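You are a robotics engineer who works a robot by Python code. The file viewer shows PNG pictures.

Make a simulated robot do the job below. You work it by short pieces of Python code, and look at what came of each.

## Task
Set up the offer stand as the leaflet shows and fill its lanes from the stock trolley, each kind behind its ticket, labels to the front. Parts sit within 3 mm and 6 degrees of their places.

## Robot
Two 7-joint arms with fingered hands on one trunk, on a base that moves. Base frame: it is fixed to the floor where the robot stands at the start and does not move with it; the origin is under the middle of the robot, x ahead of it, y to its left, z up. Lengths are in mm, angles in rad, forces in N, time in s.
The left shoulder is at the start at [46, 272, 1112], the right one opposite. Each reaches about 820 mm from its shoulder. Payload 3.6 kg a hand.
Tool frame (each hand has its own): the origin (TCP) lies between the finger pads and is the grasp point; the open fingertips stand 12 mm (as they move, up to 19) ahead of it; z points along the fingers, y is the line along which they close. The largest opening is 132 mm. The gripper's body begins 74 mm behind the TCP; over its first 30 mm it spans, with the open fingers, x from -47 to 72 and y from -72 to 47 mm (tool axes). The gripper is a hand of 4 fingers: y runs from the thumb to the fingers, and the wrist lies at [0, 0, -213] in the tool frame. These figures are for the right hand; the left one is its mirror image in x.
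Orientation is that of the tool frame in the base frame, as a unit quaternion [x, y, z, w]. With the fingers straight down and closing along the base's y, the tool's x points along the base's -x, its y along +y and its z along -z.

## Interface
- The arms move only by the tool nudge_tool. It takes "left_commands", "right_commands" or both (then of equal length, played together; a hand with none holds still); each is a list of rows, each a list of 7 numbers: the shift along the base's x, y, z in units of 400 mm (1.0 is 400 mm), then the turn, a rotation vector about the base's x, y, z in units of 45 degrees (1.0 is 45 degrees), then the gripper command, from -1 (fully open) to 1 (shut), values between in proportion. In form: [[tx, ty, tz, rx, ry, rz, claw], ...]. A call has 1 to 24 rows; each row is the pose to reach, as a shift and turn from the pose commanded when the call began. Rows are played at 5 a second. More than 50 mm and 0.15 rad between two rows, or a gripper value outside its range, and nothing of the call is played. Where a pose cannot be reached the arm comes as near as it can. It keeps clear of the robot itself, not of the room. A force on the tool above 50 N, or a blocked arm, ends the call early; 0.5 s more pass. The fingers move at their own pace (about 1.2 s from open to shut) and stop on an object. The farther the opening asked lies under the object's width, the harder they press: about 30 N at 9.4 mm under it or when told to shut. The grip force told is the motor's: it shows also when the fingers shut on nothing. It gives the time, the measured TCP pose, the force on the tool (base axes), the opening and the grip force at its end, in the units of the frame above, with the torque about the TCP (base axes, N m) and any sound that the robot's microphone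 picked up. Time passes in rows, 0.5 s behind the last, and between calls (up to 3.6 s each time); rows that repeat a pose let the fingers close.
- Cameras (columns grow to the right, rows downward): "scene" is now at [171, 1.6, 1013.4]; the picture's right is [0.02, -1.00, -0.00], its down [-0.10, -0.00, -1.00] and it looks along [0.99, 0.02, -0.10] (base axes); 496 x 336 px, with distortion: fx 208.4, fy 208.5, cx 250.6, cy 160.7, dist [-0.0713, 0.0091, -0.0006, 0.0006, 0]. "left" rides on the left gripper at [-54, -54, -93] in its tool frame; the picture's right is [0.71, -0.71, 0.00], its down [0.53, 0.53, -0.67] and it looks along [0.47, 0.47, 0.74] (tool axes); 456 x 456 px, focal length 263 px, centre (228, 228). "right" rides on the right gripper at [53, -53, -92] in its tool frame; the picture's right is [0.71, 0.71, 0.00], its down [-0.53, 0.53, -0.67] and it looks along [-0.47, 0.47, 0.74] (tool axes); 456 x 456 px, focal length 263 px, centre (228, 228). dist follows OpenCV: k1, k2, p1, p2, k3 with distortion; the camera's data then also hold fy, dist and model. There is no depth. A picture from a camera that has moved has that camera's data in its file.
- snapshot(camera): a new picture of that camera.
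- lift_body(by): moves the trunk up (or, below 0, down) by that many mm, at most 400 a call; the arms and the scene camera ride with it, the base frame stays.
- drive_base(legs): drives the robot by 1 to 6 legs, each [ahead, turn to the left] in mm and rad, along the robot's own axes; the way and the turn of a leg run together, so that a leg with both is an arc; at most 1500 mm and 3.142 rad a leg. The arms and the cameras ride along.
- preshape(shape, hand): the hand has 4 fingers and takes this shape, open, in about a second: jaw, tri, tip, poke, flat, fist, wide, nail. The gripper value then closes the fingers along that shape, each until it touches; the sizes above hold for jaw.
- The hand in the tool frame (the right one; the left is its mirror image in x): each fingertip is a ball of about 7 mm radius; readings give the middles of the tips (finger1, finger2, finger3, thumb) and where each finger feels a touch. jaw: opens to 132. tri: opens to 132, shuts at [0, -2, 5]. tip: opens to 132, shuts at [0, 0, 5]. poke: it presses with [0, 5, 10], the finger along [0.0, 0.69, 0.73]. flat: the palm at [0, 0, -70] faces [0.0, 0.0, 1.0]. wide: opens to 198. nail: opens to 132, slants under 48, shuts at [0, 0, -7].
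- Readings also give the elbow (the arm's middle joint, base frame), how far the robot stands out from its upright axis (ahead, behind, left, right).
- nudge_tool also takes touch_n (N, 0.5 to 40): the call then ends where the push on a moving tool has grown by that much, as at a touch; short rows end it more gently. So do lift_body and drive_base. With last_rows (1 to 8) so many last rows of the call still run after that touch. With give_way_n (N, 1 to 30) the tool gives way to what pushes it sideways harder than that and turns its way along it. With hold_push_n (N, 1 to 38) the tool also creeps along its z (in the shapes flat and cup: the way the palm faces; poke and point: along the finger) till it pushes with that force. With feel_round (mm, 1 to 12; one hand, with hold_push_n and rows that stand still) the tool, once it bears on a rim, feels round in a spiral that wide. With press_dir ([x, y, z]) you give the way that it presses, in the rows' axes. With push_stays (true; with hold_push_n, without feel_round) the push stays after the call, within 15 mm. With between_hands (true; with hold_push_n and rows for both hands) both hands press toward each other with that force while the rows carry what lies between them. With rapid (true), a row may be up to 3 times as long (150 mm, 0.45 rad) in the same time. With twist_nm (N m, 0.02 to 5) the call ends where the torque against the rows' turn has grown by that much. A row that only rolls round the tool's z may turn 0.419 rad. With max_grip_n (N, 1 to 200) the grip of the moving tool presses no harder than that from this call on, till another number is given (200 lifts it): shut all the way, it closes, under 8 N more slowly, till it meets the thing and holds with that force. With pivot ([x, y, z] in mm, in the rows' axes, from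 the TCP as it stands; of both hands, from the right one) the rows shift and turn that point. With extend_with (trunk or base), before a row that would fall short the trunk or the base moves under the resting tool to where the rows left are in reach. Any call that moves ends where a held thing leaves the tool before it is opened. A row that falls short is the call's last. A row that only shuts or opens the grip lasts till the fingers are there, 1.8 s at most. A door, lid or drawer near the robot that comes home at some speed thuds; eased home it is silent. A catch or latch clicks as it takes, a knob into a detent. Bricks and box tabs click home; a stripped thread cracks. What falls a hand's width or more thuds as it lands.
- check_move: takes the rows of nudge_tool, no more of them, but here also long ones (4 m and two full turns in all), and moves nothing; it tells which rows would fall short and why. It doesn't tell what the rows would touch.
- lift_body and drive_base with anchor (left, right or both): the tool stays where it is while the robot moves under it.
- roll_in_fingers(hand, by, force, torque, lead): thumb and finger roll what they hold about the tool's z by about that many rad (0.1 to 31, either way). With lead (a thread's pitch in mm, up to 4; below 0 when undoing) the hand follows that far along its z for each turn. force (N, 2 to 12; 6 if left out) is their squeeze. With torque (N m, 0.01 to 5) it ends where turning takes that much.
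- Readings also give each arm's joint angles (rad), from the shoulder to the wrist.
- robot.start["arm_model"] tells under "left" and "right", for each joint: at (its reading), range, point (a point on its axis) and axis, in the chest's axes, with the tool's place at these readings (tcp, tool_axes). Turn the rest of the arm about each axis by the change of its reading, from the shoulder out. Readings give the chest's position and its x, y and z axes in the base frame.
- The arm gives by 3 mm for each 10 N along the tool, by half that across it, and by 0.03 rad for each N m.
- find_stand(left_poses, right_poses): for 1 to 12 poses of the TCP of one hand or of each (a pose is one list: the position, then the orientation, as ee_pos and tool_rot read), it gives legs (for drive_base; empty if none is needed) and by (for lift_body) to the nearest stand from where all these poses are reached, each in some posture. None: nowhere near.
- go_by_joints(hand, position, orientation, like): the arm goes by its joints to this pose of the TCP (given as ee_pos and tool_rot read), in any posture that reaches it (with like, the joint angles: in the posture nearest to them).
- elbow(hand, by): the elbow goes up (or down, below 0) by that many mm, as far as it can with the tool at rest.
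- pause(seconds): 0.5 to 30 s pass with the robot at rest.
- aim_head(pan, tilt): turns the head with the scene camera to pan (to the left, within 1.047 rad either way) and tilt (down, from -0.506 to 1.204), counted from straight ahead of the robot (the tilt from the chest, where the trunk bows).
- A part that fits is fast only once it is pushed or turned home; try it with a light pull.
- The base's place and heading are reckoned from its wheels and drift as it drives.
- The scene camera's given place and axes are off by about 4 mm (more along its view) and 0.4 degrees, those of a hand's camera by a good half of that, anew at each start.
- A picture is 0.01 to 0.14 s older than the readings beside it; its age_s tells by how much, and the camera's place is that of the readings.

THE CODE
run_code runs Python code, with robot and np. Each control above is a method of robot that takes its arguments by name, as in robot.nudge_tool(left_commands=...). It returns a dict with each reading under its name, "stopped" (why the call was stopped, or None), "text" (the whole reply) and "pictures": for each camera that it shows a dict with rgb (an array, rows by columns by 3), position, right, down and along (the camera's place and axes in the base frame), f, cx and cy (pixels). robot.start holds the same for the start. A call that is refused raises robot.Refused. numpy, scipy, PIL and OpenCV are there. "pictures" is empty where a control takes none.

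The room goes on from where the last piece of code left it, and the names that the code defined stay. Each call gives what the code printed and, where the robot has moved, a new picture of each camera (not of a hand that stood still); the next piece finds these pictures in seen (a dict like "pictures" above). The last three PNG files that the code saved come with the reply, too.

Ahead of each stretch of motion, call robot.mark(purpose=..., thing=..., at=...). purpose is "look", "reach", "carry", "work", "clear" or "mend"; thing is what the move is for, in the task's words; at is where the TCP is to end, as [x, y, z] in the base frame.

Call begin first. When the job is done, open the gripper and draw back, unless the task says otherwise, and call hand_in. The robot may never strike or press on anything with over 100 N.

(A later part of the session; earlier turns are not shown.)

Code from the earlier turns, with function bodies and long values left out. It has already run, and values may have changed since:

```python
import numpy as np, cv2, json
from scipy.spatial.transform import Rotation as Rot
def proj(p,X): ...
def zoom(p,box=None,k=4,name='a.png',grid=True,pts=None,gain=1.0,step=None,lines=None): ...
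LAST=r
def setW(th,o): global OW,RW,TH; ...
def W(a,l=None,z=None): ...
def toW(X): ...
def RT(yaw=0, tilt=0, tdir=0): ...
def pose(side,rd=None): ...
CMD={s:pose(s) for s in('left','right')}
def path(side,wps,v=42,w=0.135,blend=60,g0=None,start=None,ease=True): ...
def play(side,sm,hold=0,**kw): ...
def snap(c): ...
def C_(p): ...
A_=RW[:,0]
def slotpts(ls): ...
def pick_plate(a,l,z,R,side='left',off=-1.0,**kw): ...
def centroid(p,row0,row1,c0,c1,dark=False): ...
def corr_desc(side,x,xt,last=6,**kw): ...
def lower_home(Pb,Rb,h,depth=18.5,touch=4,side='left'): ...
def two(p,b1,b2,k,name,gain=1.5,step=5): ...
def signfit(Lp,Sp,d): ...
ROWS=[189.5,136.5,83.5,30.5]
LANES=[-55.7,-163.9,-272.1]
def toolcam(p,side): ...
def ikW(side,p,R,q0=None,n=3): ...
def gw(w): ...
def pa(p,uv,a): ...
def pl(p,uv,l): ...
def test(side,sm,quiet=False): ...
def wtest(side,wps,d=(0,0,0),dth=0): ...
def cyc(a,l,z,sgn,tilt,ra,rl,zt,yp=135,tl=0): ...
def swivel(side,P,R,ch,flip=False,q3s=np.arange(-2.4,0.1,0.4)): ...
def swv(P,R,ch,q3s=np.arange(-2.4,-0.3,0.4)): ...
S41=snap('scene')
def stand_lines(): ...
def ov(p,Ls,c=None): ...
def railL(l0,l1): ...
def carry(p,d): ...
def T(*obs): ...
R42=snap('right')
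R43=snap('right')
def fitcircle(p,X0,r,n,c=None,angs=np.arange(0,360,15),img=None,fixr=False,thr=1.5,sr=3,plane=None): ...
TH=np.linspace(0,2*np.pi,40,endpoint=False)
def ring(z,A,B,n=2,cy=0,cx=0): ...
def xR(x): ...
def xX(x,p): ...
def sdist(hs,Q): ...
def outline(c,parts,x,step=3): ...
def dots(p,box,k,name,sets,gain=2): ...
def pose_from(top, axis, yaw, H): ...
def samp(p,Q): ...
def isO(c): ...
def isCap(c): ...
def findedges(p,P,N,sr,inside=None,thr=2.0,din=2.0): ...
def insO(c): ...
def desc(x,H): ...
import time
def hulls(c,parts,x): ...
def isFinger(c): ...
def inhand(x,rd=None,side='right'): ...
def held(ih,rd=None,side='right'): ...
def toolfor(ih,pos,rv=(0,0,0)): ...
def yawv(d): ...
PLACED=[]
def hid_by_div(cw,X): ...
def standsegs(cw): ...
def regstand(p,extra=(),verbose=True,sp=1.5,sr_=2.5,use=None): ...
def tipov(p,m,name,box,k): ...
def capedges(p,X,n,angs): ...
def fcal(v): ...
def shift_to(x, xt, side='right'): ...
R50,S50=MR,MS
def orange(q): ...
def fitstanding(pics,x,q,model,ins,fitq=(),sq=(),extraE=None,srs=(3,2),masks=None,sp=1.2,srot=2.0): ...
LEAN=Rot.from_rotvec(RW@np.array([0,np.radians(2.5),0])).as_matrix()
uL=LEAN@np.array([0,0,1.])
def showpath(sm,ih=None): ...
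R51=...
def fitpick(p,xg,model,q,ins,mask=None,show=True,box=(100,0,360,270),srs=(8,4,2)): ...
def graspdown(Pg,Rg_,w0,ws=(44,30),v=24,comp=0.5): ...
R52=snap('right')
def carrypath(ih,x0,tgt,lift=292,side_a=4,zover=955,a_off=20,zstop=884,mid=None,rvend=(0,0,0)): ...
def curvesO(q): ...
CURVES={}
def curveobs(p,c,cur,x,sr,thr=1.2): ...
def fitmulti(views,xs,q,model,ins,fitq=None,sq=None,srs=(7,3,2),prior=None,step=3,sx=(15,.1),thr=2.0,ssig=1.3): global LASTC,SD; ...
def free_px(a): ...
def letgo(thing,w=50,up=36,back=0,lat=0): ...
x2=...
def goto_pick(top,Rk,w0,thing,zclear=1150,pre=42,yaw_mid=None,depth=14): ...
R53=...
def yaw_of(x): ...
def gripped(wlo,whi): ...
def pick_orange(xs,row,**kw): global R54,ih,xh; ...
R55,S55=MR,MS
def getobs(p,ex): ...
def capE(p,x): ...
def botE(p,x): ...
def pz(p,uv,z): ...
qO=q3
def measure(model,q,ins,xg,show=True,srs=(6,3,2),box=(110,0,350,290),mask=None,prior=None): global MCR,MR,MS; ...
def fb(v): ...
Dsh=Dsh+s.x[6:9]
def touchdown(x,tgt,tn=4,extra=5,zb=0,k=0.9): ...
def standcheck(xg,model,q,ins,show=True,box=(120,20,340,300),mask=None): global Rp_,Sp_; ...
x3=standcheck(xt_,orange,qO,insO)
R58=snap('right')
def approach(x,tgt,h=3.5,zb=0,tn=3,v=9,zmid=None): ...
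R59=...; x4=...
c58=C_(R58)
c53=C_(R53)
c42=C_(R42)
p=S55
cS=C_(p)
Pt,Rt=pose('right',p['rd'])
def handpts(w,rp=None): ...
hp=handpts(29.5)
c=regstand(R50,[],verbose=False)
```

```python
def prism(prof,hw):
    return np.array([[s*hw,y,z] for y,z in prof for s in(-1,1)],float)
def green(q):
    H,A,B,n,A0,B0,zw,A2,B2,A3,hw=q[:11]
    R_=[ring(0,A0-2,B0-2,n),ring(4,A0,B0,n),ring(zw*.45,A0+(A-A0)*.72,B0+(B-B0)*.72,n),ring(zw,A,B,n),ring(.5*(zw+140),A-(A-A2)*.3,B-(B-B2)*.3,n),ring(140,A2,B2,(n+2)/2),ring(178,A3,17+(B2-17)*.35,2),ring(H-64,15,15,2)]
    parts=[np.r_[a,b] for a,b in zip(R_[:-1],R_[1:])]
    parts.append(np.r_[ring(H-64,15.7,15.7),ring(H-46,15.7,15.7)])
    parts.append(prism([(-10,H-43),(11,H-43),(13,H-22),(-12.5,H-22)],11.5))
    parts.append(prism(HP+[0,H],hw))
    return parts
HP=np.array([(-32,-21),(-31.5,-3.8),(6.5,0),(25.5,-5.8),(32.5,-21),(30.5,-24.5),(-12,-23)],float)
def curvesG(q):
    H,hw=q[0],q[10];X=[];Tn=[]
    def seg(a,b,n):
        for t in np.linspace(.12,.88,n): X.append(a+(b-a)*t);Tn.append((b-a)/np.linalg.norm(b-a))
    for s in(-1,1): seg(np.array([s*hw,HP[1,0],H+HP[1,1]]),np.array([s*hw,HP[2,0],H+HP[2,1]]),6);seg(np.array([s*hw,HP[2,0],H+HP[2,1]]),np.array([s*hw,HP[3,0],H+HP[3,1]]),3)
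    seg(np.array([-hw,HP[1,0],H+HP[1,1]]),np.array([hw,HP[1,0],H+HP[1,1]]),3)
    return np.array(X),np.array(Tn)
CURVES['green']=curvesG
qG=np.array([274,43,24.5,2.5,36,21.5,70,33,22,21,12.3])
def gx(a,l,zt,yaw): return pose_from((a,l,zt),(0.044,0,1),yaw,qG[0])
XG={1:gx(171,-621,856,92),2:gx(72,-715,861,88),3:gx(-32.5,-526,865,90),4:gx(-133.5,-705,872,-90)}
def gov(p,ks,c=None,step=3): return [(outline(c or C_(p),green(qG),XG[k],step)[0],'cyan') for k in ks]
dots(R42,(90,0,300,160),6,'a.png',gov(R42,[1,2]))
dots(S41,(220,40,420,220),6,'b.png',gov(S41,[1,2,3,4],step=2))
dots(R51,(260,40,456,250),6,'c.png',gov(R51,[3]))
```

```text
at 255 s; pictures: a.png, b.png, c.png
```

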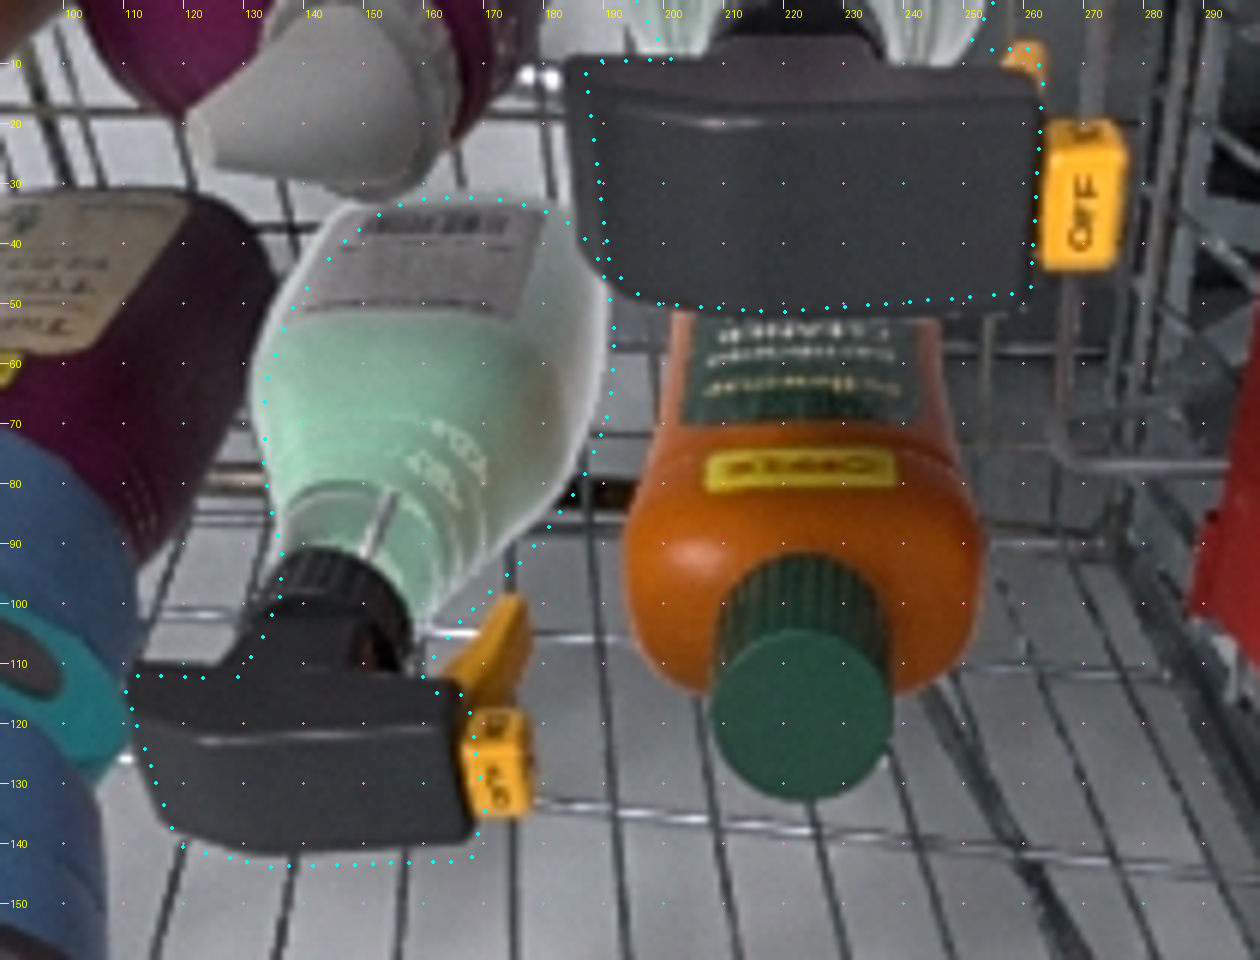

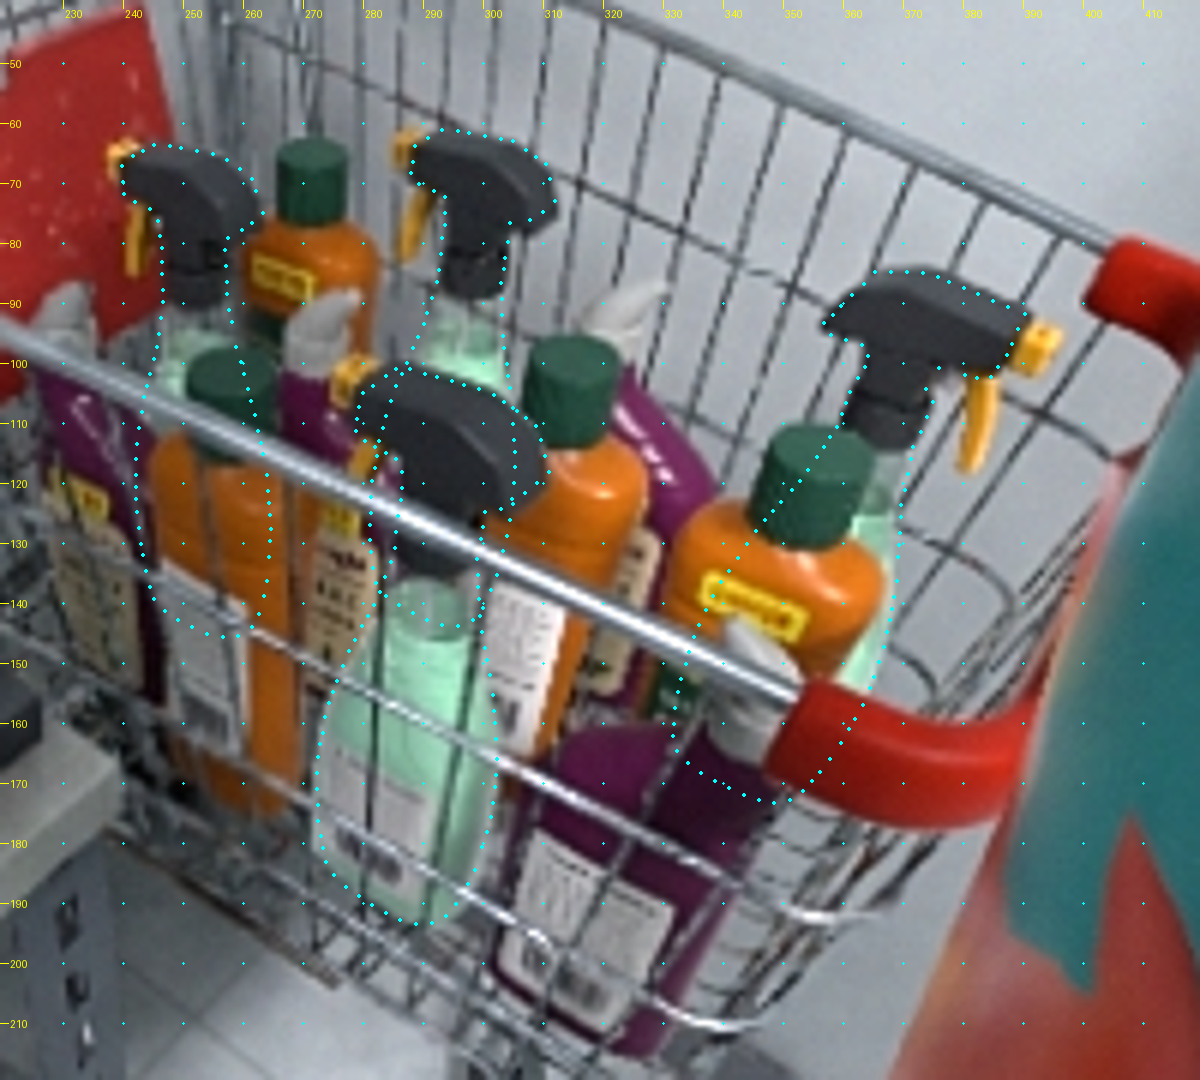

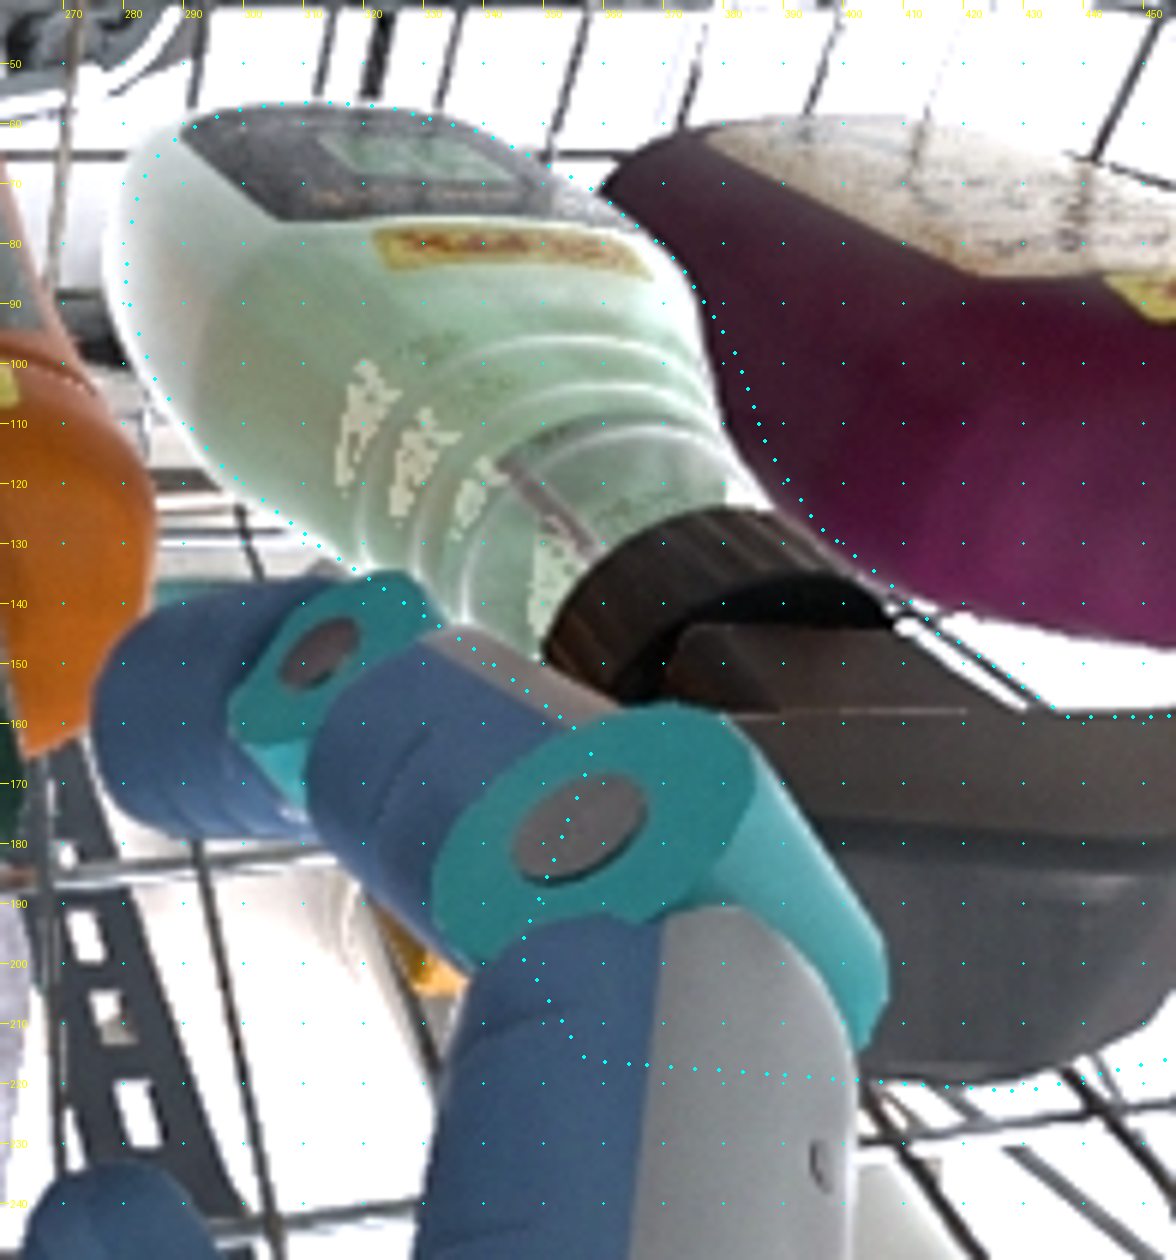

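```python
def notO(c): return ~isO(c)
views=[(R42,C_(R42),1,None),(R43,C_(R43),1,lambda e:e[1]<150),(R42,C_(R42),0,lambda e:e[1]>6 and (e[1]>12 or e[0]<200)),(R43,C_(R43),0,lambda e:e[1]>10),(R51,C_(R51),2,lambda e:e[1]<133 or e[0]>404),(R52,C_(R52),2,lambda e:e[1]<150 or e[0]>404),(R53,C_(R53),2,lambda e:e[1]>200),(R58,C_(R58),3,lambda e:e[1]>200),(S41,C_(S41),3,lambda e:e[1]<112),(S41,C_(S41),2,lambda e:e[1]>138),(S41,C_(S41),1,lambda e:e[1]<90),(S41,C_(S41),0,lambda e:e[1]<90)]
def leanp(X): return np.concatenate([np.r_[(Rot.from_rotvec(x[3:]).as_matrix()[:2,2]-[0.044,0])/.004,(x[2]-(589.5-.044*x[0]))/1.5] for x in X])
t0=time.time()
xx,q4,Es,rs=fitmulti(views,[XG[k] for k in(1,2,3,4)],qG,green,None,fitq=range(11),sq=[3,2,1,.4,3,1.5,10,3,2,3,.8],srs=(5,3,2),prior=leanp,step=4,thr=3)
print(q4,rs,time.time()-t0)
for k,x in zip((1,2,3,4),xx): XG[k]=x;print(k,desc(x,q4[0]))
qG=q4.copy()
dots(R42,(90,0,300,160),6,'a.png',gov(R42,[1,2])+[(Es[0],'red')])
dots(R53,(160,150,300,320),7,'b.png',gov(R53,[3])+[(Es[6],'red')],gain=3)
dots(R52,(260,40,456,320),5,'c.png',gov(R52,[3])+[(Es[5],'red')])
```

```text
[273.4   43.65  23.8    2.88  41.32  20.72  72.32  30.12  21.    16.77  12.75] [(63, 0.39), (66, 0.41), (29, 0.93), (44, 0.62), (71, 0.48), (76, 0.46), (50, 0.67), (60, 0.45), (39, 0.69), (53, 0.65), (31, 0.51), (29, 0.49)] 8.285032510757446
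1 bottom [ 158.3 -621.1  584.5] top [ 171.1 -621.6  857.6] lean(a,l) [ 2.69 -0.11] yaw 91.6
2 bottom [  56.1 -714.7  586.1] top [  70.  -713.3  859.1] lean(a,l) [2.9 0.3] yaw 87.4
3 bottom [ -44.1 -525.9  589.7] top [ -32.3 -525.1  862.9] lean(a,l) [2.47 0.18] yaw 90.6
4 bottom [-144.9 -704.1  598.8] top [-134.1 -704.9  871.9] lean(a,l) [ 2.26 -0.16] yaw -92.4
at 255 s; pictures: a.png, b.png, c.png
```

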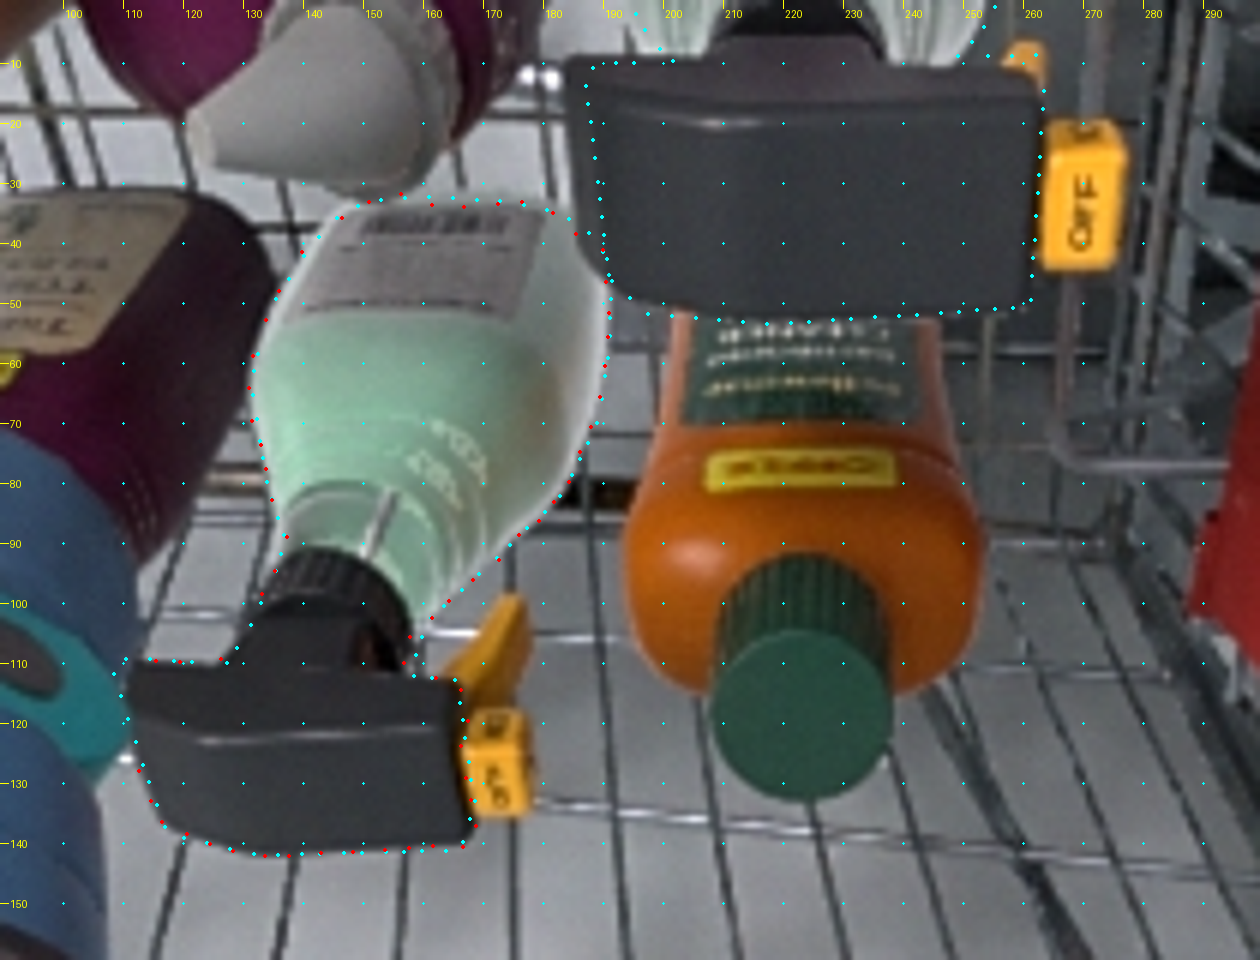

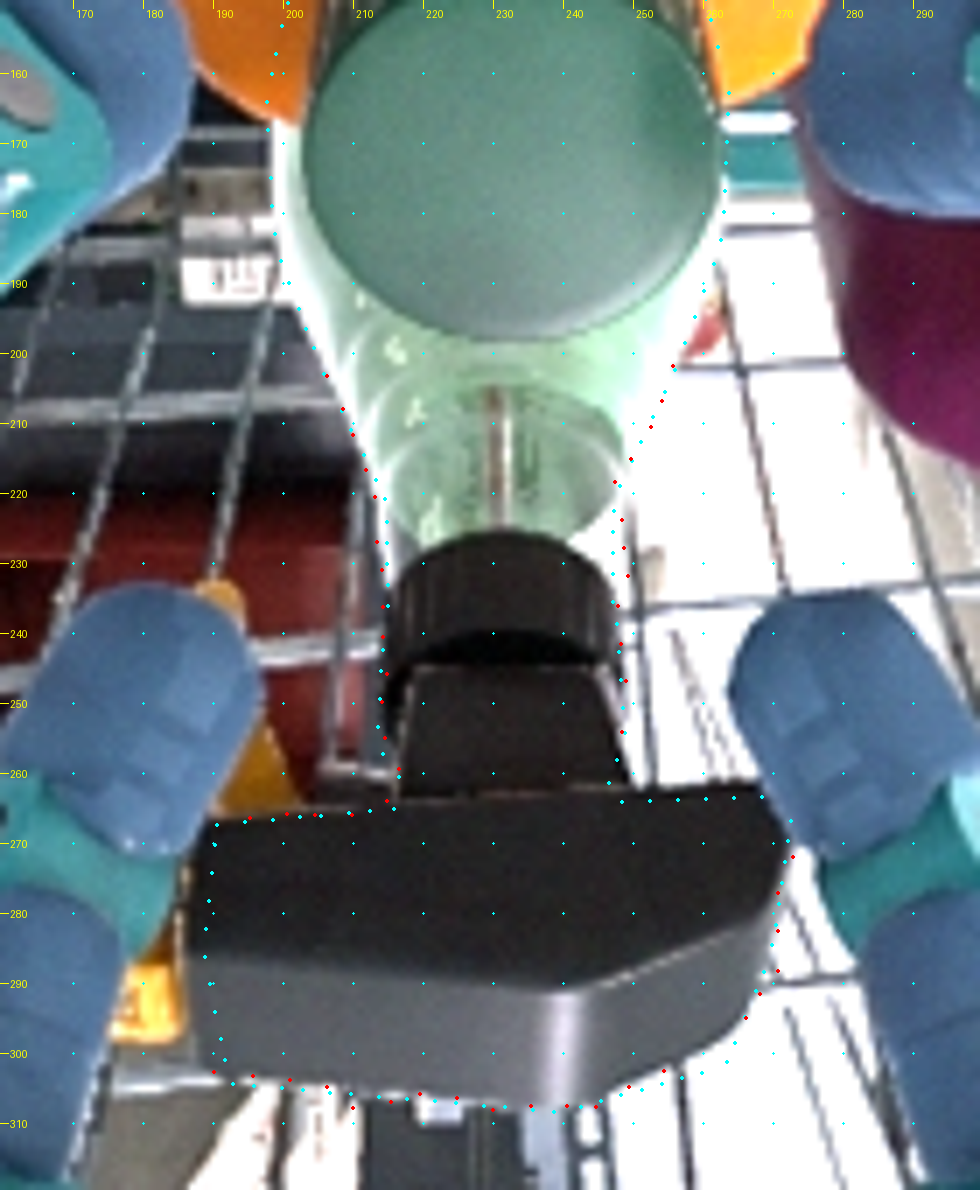

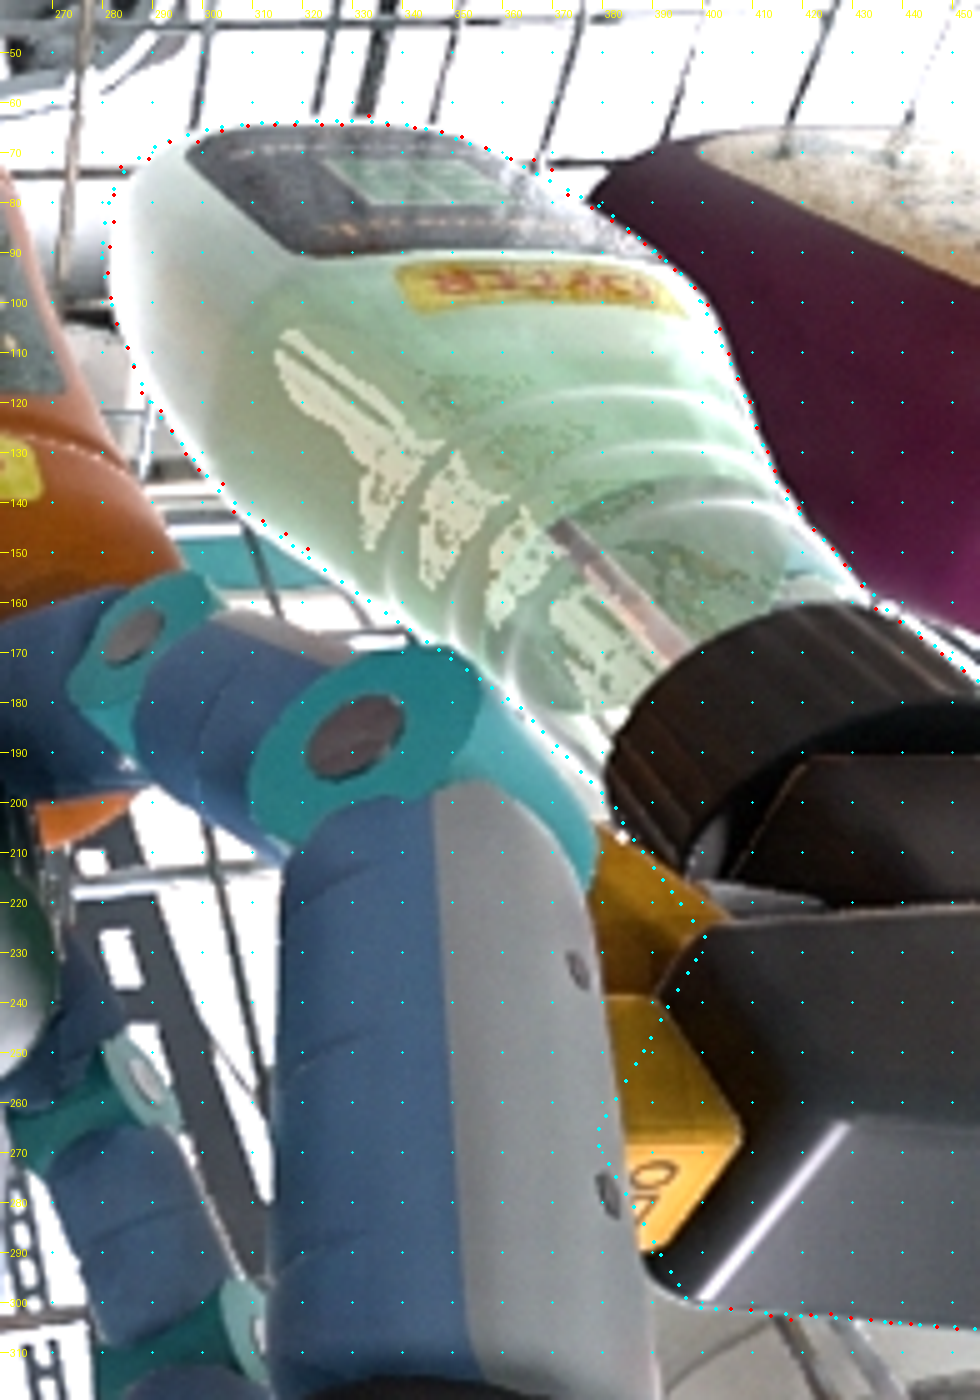

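```python
HP[0,0]=-33.5;HP[1,0]=-33
xs=XG[3];top=xX(xs,[0,0,qG[0]]);Rk=LEAN@RT(45+yaw_of(xs))
if goto_pick(top,Rk,64,'green spray bottle',zclear=1150,pre=36,depth=11):
    R60=snap('right');xs=fitpick(R60,xs,green,qG,None,srs=(5,3,2))
```

```text
[(32, -71, 1127), (37, -104, 1144), (35, -144, 1145), (31, -185, 1138), (26, -226, 1132), (21, -268, 1126), (17, -309, 1119), (12, -349, 1111), (6, -386, 1099), (0, -421, 1084), (-7, -452, 1065), (-15, -481, 1043), (-21, -505, 1018), (-26, -520, 988), (-28, -525, 953), (-30, -525, 917), (-31, -525, 899)]
17 rows: every row is in reach
right t 259.2 W [ -31.08 -526.82  898.02] err [-0.32 -1.73 -0.82] rot [-0.005, 0.003, -0.004] F [ 0.25 -0.51  0.4 ] T [0.04, 0.02, -0.01] w 63.7 gf 0.1 stop None
   q [0.871, 1.536, -1.377, 2.203, 1.316, -1.108, -1.442] elbow [-193.33 -709.98 1256.72]
   ! right joints allow a turn about the tool's z of: [4.363, -1.571]
bottom [ -46.1 -524.6  589.7] top [ -32.3 -523.5  862.7] lean(a,l) [2.89 0.22] yaw 90.0 [(113, 0.36)] [0.2 0.2 0.4 0.1 0.1 0.3]
at 259 s; pictures: scene, right, a.png
```

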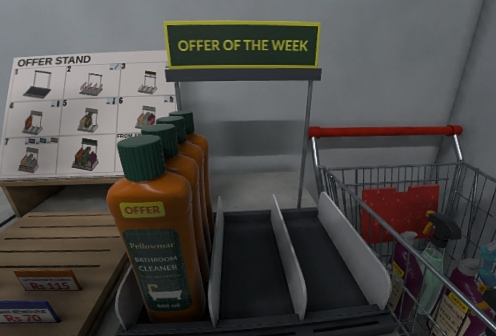

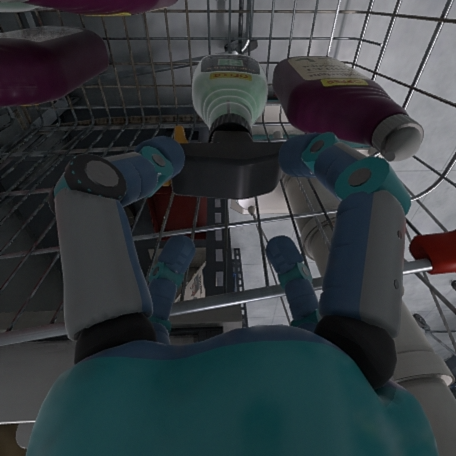

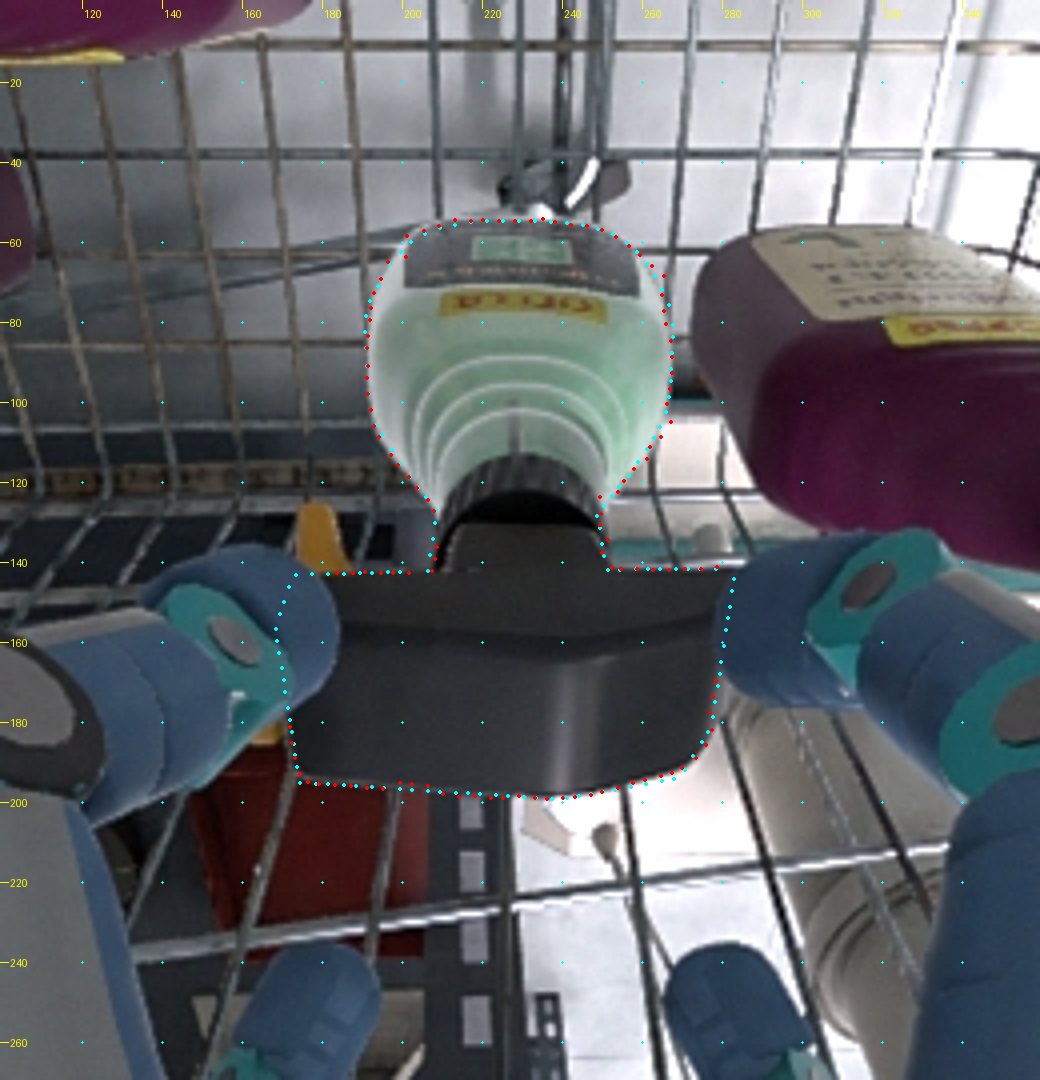

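```python
top=xX(xs,[0,0,qG[0]]);Rk=LEAN@RT(45+yaw_of(xs))
graspdown(top-9.5*uL,Rk,64,ws=(48,34))
R61=snap('right');xx,_,Es,rs=fitmulti([(R61,C_(R61),0,None)],[xs],qG,green,None,srs=(6,3,2));print(desc(xx[0],qG[0]),rs);ih=inhand(xx[0]);print(ih[0])
dots(R61,(100,0,360,300),4,'a.png',[(outline(C_(R61),green(qG),xx[0])[0],'cyan'),(Es[0],'red')],gain=2.2)
```

```text
right t 261.7 W [ -33.07 -523.95  852.22] err [-0.54 -1.29 -1.04] rot [-0.003, 0.005, -0.005] F [-0.66 -0.73 -1.1 ] T [-0.05, 0.1, 0.05] w 44.8 gf 29.3 stop None
   q [0.799, 1.443, -1.412, 2.126, 1.213, -1.054, -1.405] elbow [-179.74 -707.11 1226.72]
   ! right_touch: [[22.1, 2.6, 7.3], [3.0, 22.0, 7.0], [-21.5, -3.1, 3.2], [-2.4, -23.2, 2.9]]
   ! right joints allow a turn about the tool's z of: [4.538, -1.571]
[[24.7, 0.0, 2.9], [0.5, 24.5, 2.6], [-22.4, 0.7, 2.4], [-0.3, -25.4, 3.3]]
bottom [ -44.2 -527.2  593.4] top [ -31.  -525.7  866.5] lean(a,l) [2.75 0.32] yaw 89.0 [(114, 0.44)]
[  0.68  -2.78 259.04]
at 262 s; pictures: scene, right, a.png
```

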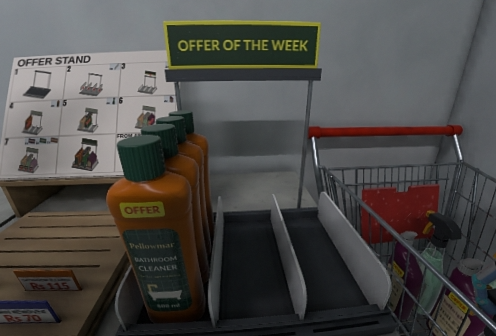

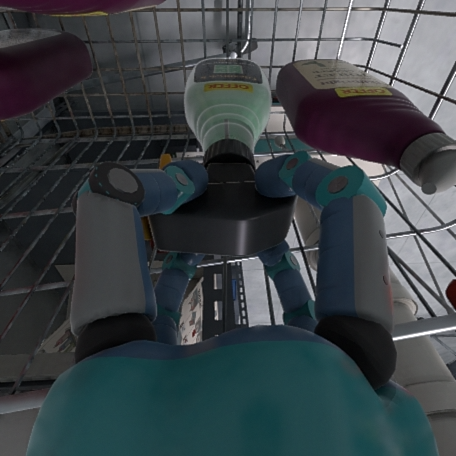

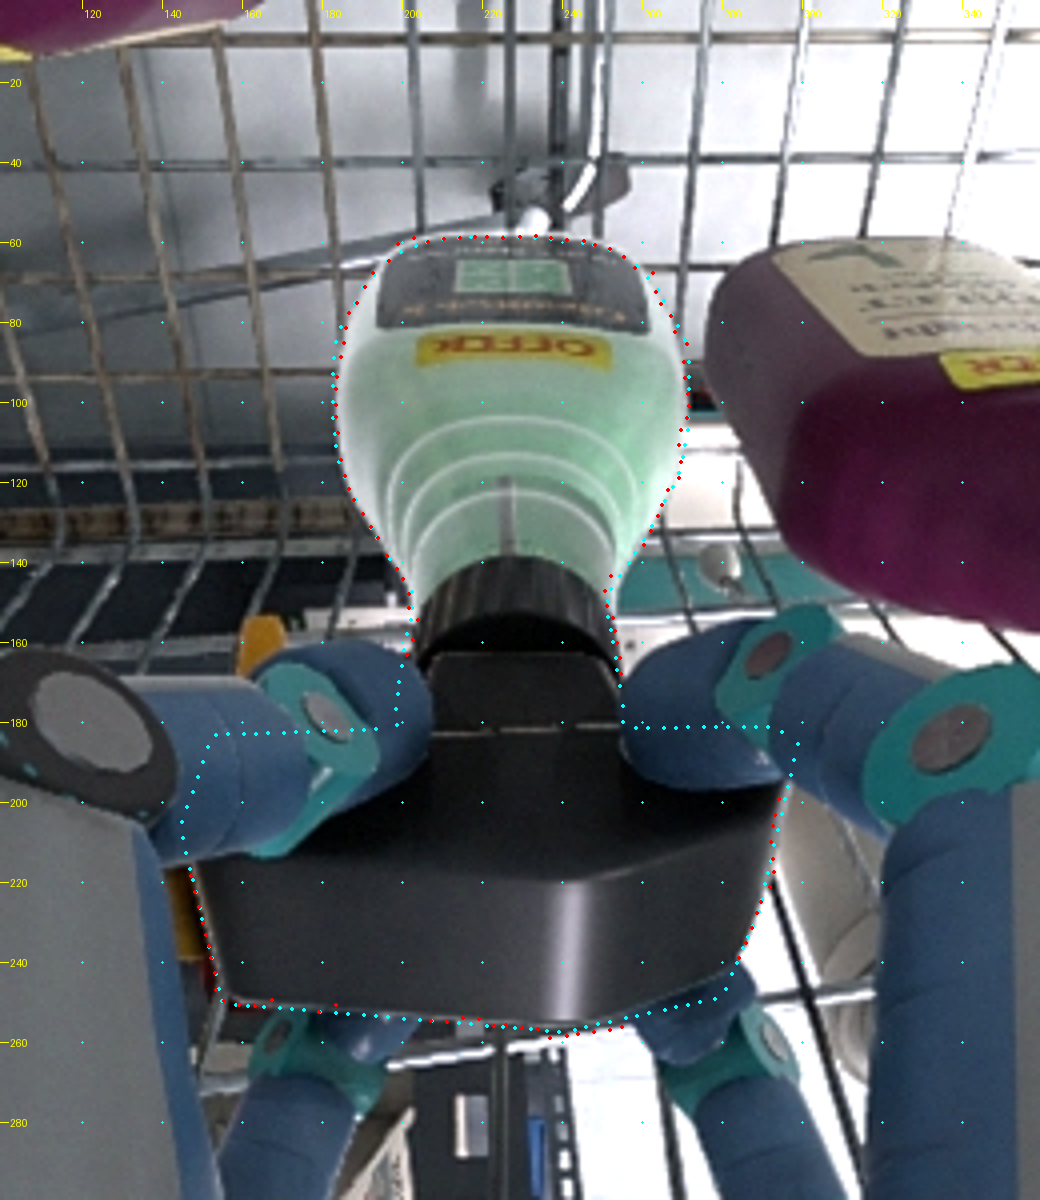

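```python
robot.mark(purpose="carry",thing="green spray bottle",at=W(ROWS[0],LANES[1],1114).tolist())
P0,R0=CMD['right'];x0=xx[0]
play('right',path('right',[(P0+8*uL,R0,1.),(P0+40*uL+3*A_,R0,1.)],v=[8,18]),hold=1);print(LAST['right_fingertips'])
R62=snap('right');xx,_,Es,rs=fitmulti([(R62,C_(R62),0,None)],[held(ih)],qG,green,None,srs=(6,3,2));print(desc(xx[0],qG[0]),rs);ih=inhand(xx[0]);print(ih[0])
dots(R62,(100,0,360,300),4,'a.png',[(outline(C_(R62),green(qG),xx[0])[0],'cyan'),(Es[0],'red')],gain=2.2)
```

```text
right t 263.2 W [ -29.06 -523.91  891.22] err [-1.27 -1.25 -2.  ] rot [-0.0, 0.001, -0.0] F [-0.38  0.13 -6.1 ] T [0.04, -0.03, -0.01] w 44.3 gf 29.6 stop None
   q [0.857, 1.513, -1.368, 2.189, 1.306, -1.11, -1.429] elbow [-188.59 -707.44 1252.62]
   ! right_touch: [[21.4, 2.9, 7.2], [2.7, 22.1, 7.1], [-20.9, -1.5, 3.5], [-2.2, -22.0, 3.3]]
   ! right joints allow a turn about the tool's z of: [4.363, -1.571]
[[24.7, 0.0, 2.9], [0.5, 24.5, 2.6], [-22.4, 0.7, 2.4], [-0.3, -25.4, 3.3]]
bottom [ -35.  -524.2  632.3] top [ -25.8 -524.8  905.5] lean(a,l) [ 1.91 -0.13] yaw 89.2 [(115, 0.55)]
[ -3.96  -4.22 258.97]
at 263 s; pictures: scene, right, a.png
```

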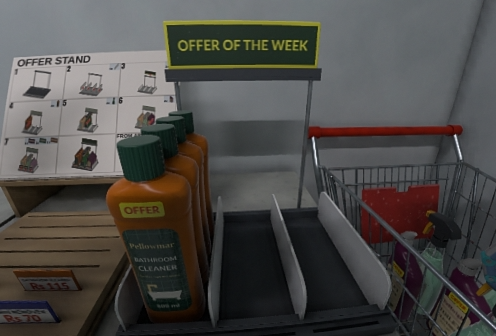

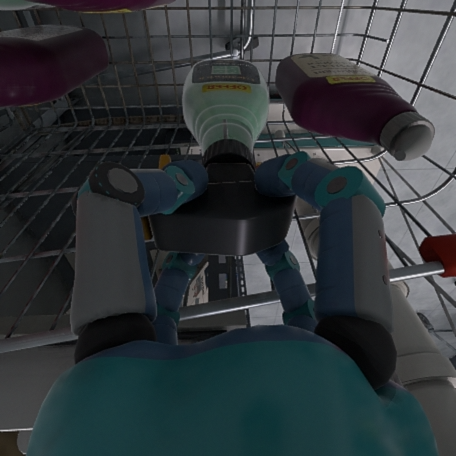

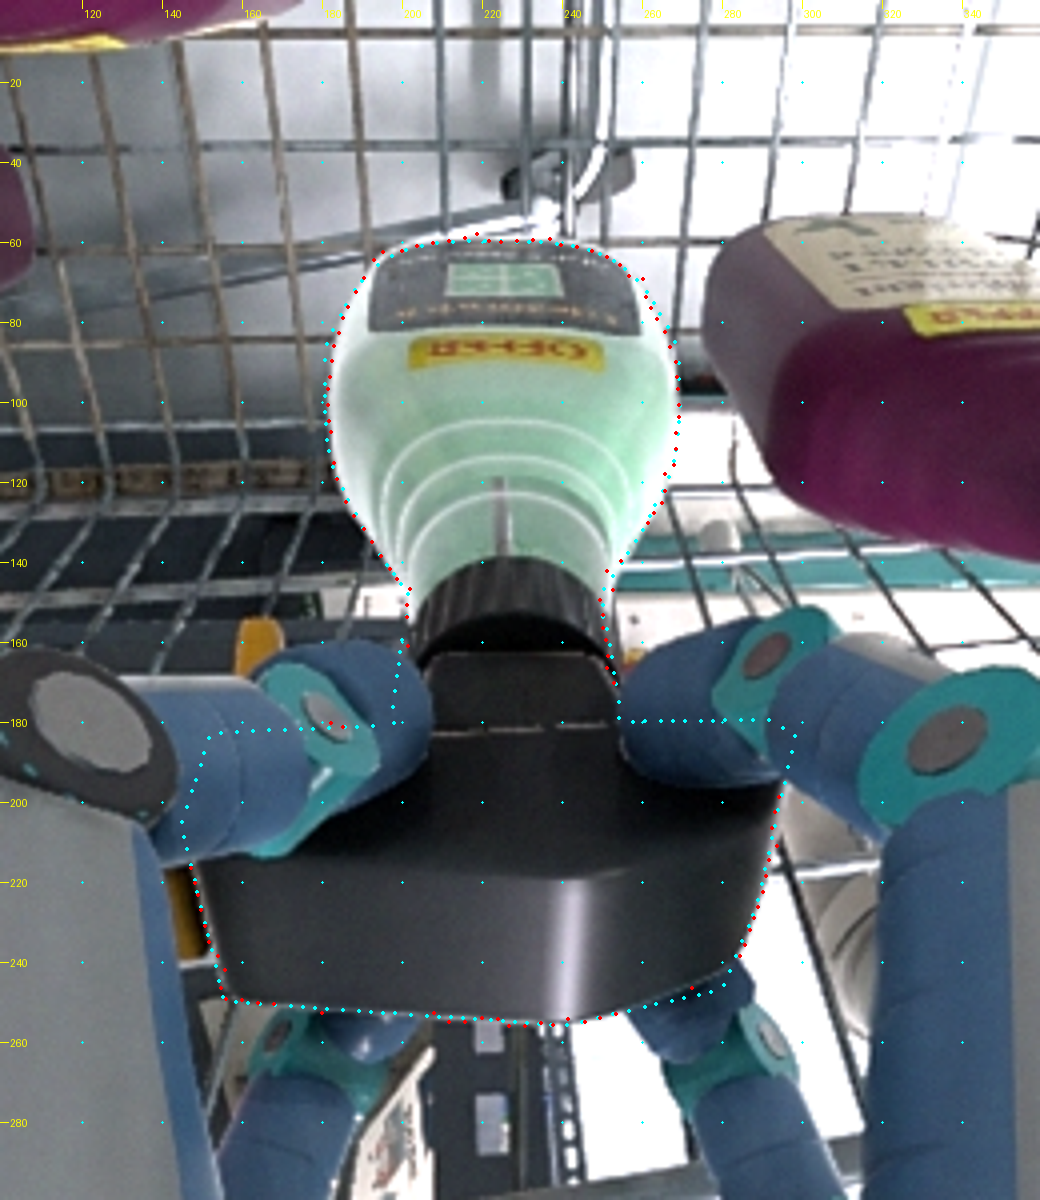

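```python
def carry2(ih,tgt,zclear=890,side=(0,0),a_stop=None,zover=955,zstop=938,mid=None,first=True,rv=(0,0,0)):
    P0,R0=CMD['right'];x0=held(ih);yaw0=yaw_of(x0);b0=toW(P0+R0@ih[0]);sd=RW@np.array([side[0],side[1],0.])
    lift=(zclear-b0[2])/uL[2];wps=[];v=[];bl=[]
    if first: wps+=[(P0+9*uL,R0,1.),(P0+70*uL+sd,R0,1.)];v+=[9,28];bl+=[4,20]
    wps+=[(P0+lift*uL+sd,R0,1.)];v+=[40];bl+=[22]
    b1=b0+lift*uL@RW+[side[0],side[1],0];a=a_stop;l=tgt[1]
    m=mid if mid is not None else (0.6*b1[0]+0.4*min(a,125),b1[1]+min(125,.45*(l-b1[1])),zover-8)
    fr=min(.55,(m[1]-b1[1])/(l-b1[1])+.12)
    wps+=[(*toolfor(ih,m,yawv(yaw0*(1-fr))),1.),(*toolfor(ih,(.85*a+.15*min(m[0],a),l-45,zover-4),yawv(yaw0*.04)),1.),(*toolfor(ih,(a,l,zstop),rv),1.)]
    v+=[36,38,20];bl+=[50,20]
    return path('right',wps,v=v,blend=bl)
sm=carry2(ih,(ROWS[0],LANES[1]),zclear=900,side=(12,0),a_stop=160,first=False,mid=(40,-440,948));showpath(sm,ih);t=test('right',sm)
if t.startswith('every'):
    play('right',sm,hold=1)
    xh=measure(green,qG,None,held(ih),srs=(8,4,2))
```

```text
[(-32, -523, 653), (-28, -523, 692), (-25, -523, 730), (-21, -523, 768), (-18, -523, 807), (-15, -523, 845), (-11, -523, 883), (-2, -510, 907), (9, -491, 918), (21, -471, 930), (33, -451, 939), (46, -427, 945), (60, -396, 949), (74, -364, 949), (88, -333, 949), (102, -301, 950), (116, -269, 950), (129, -237, 951), (143, -207, 949), (150, -190, 945), (157, -173, 940), (160, -164, 938)]
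22 rows: every row is in reach
right t 269.0 W [ 160.43 -161.94 1196.02] err [-0.4  -0.79 -1.  ] rot [0.006, 0.003, -0.001] F [-0.44 -0.38 -6.1 ] T [0.01, 0.01, 0.01] w 44.0 gf 29.8 stop None
   q [1.864, 0.483, -1.307, 1.189, 1.88, -1.681, 0.314] elbow [   9.14 -411.84 1366.32]
   ! right_touch: [[21.4, 3.5, 6.8], [3.1, 21.8, 7.0], [-21.2, -2.1, 2.5], [-2.0, -22.3, 2.7]]
   ! right joints allow a turn about the tool's z of: [2.793, -3.316]
right reg [ 0.3 -0.2 -0.3  0.5  0.2  0.5] {'Bin': (7, 0.02), 'D1': (4, 0.3), 'D2': (4, 0.1), 'D3': (8, 0.0)}
bottom [ 157.  -163.1  938. ] top [ 158.9 -163.9 1211.3] lean(a,l) [ 0.39 -0.17] yaw 0.4 [(112, 0.31)] [18]
at 269 s; pictures: scene, right, a.png
```

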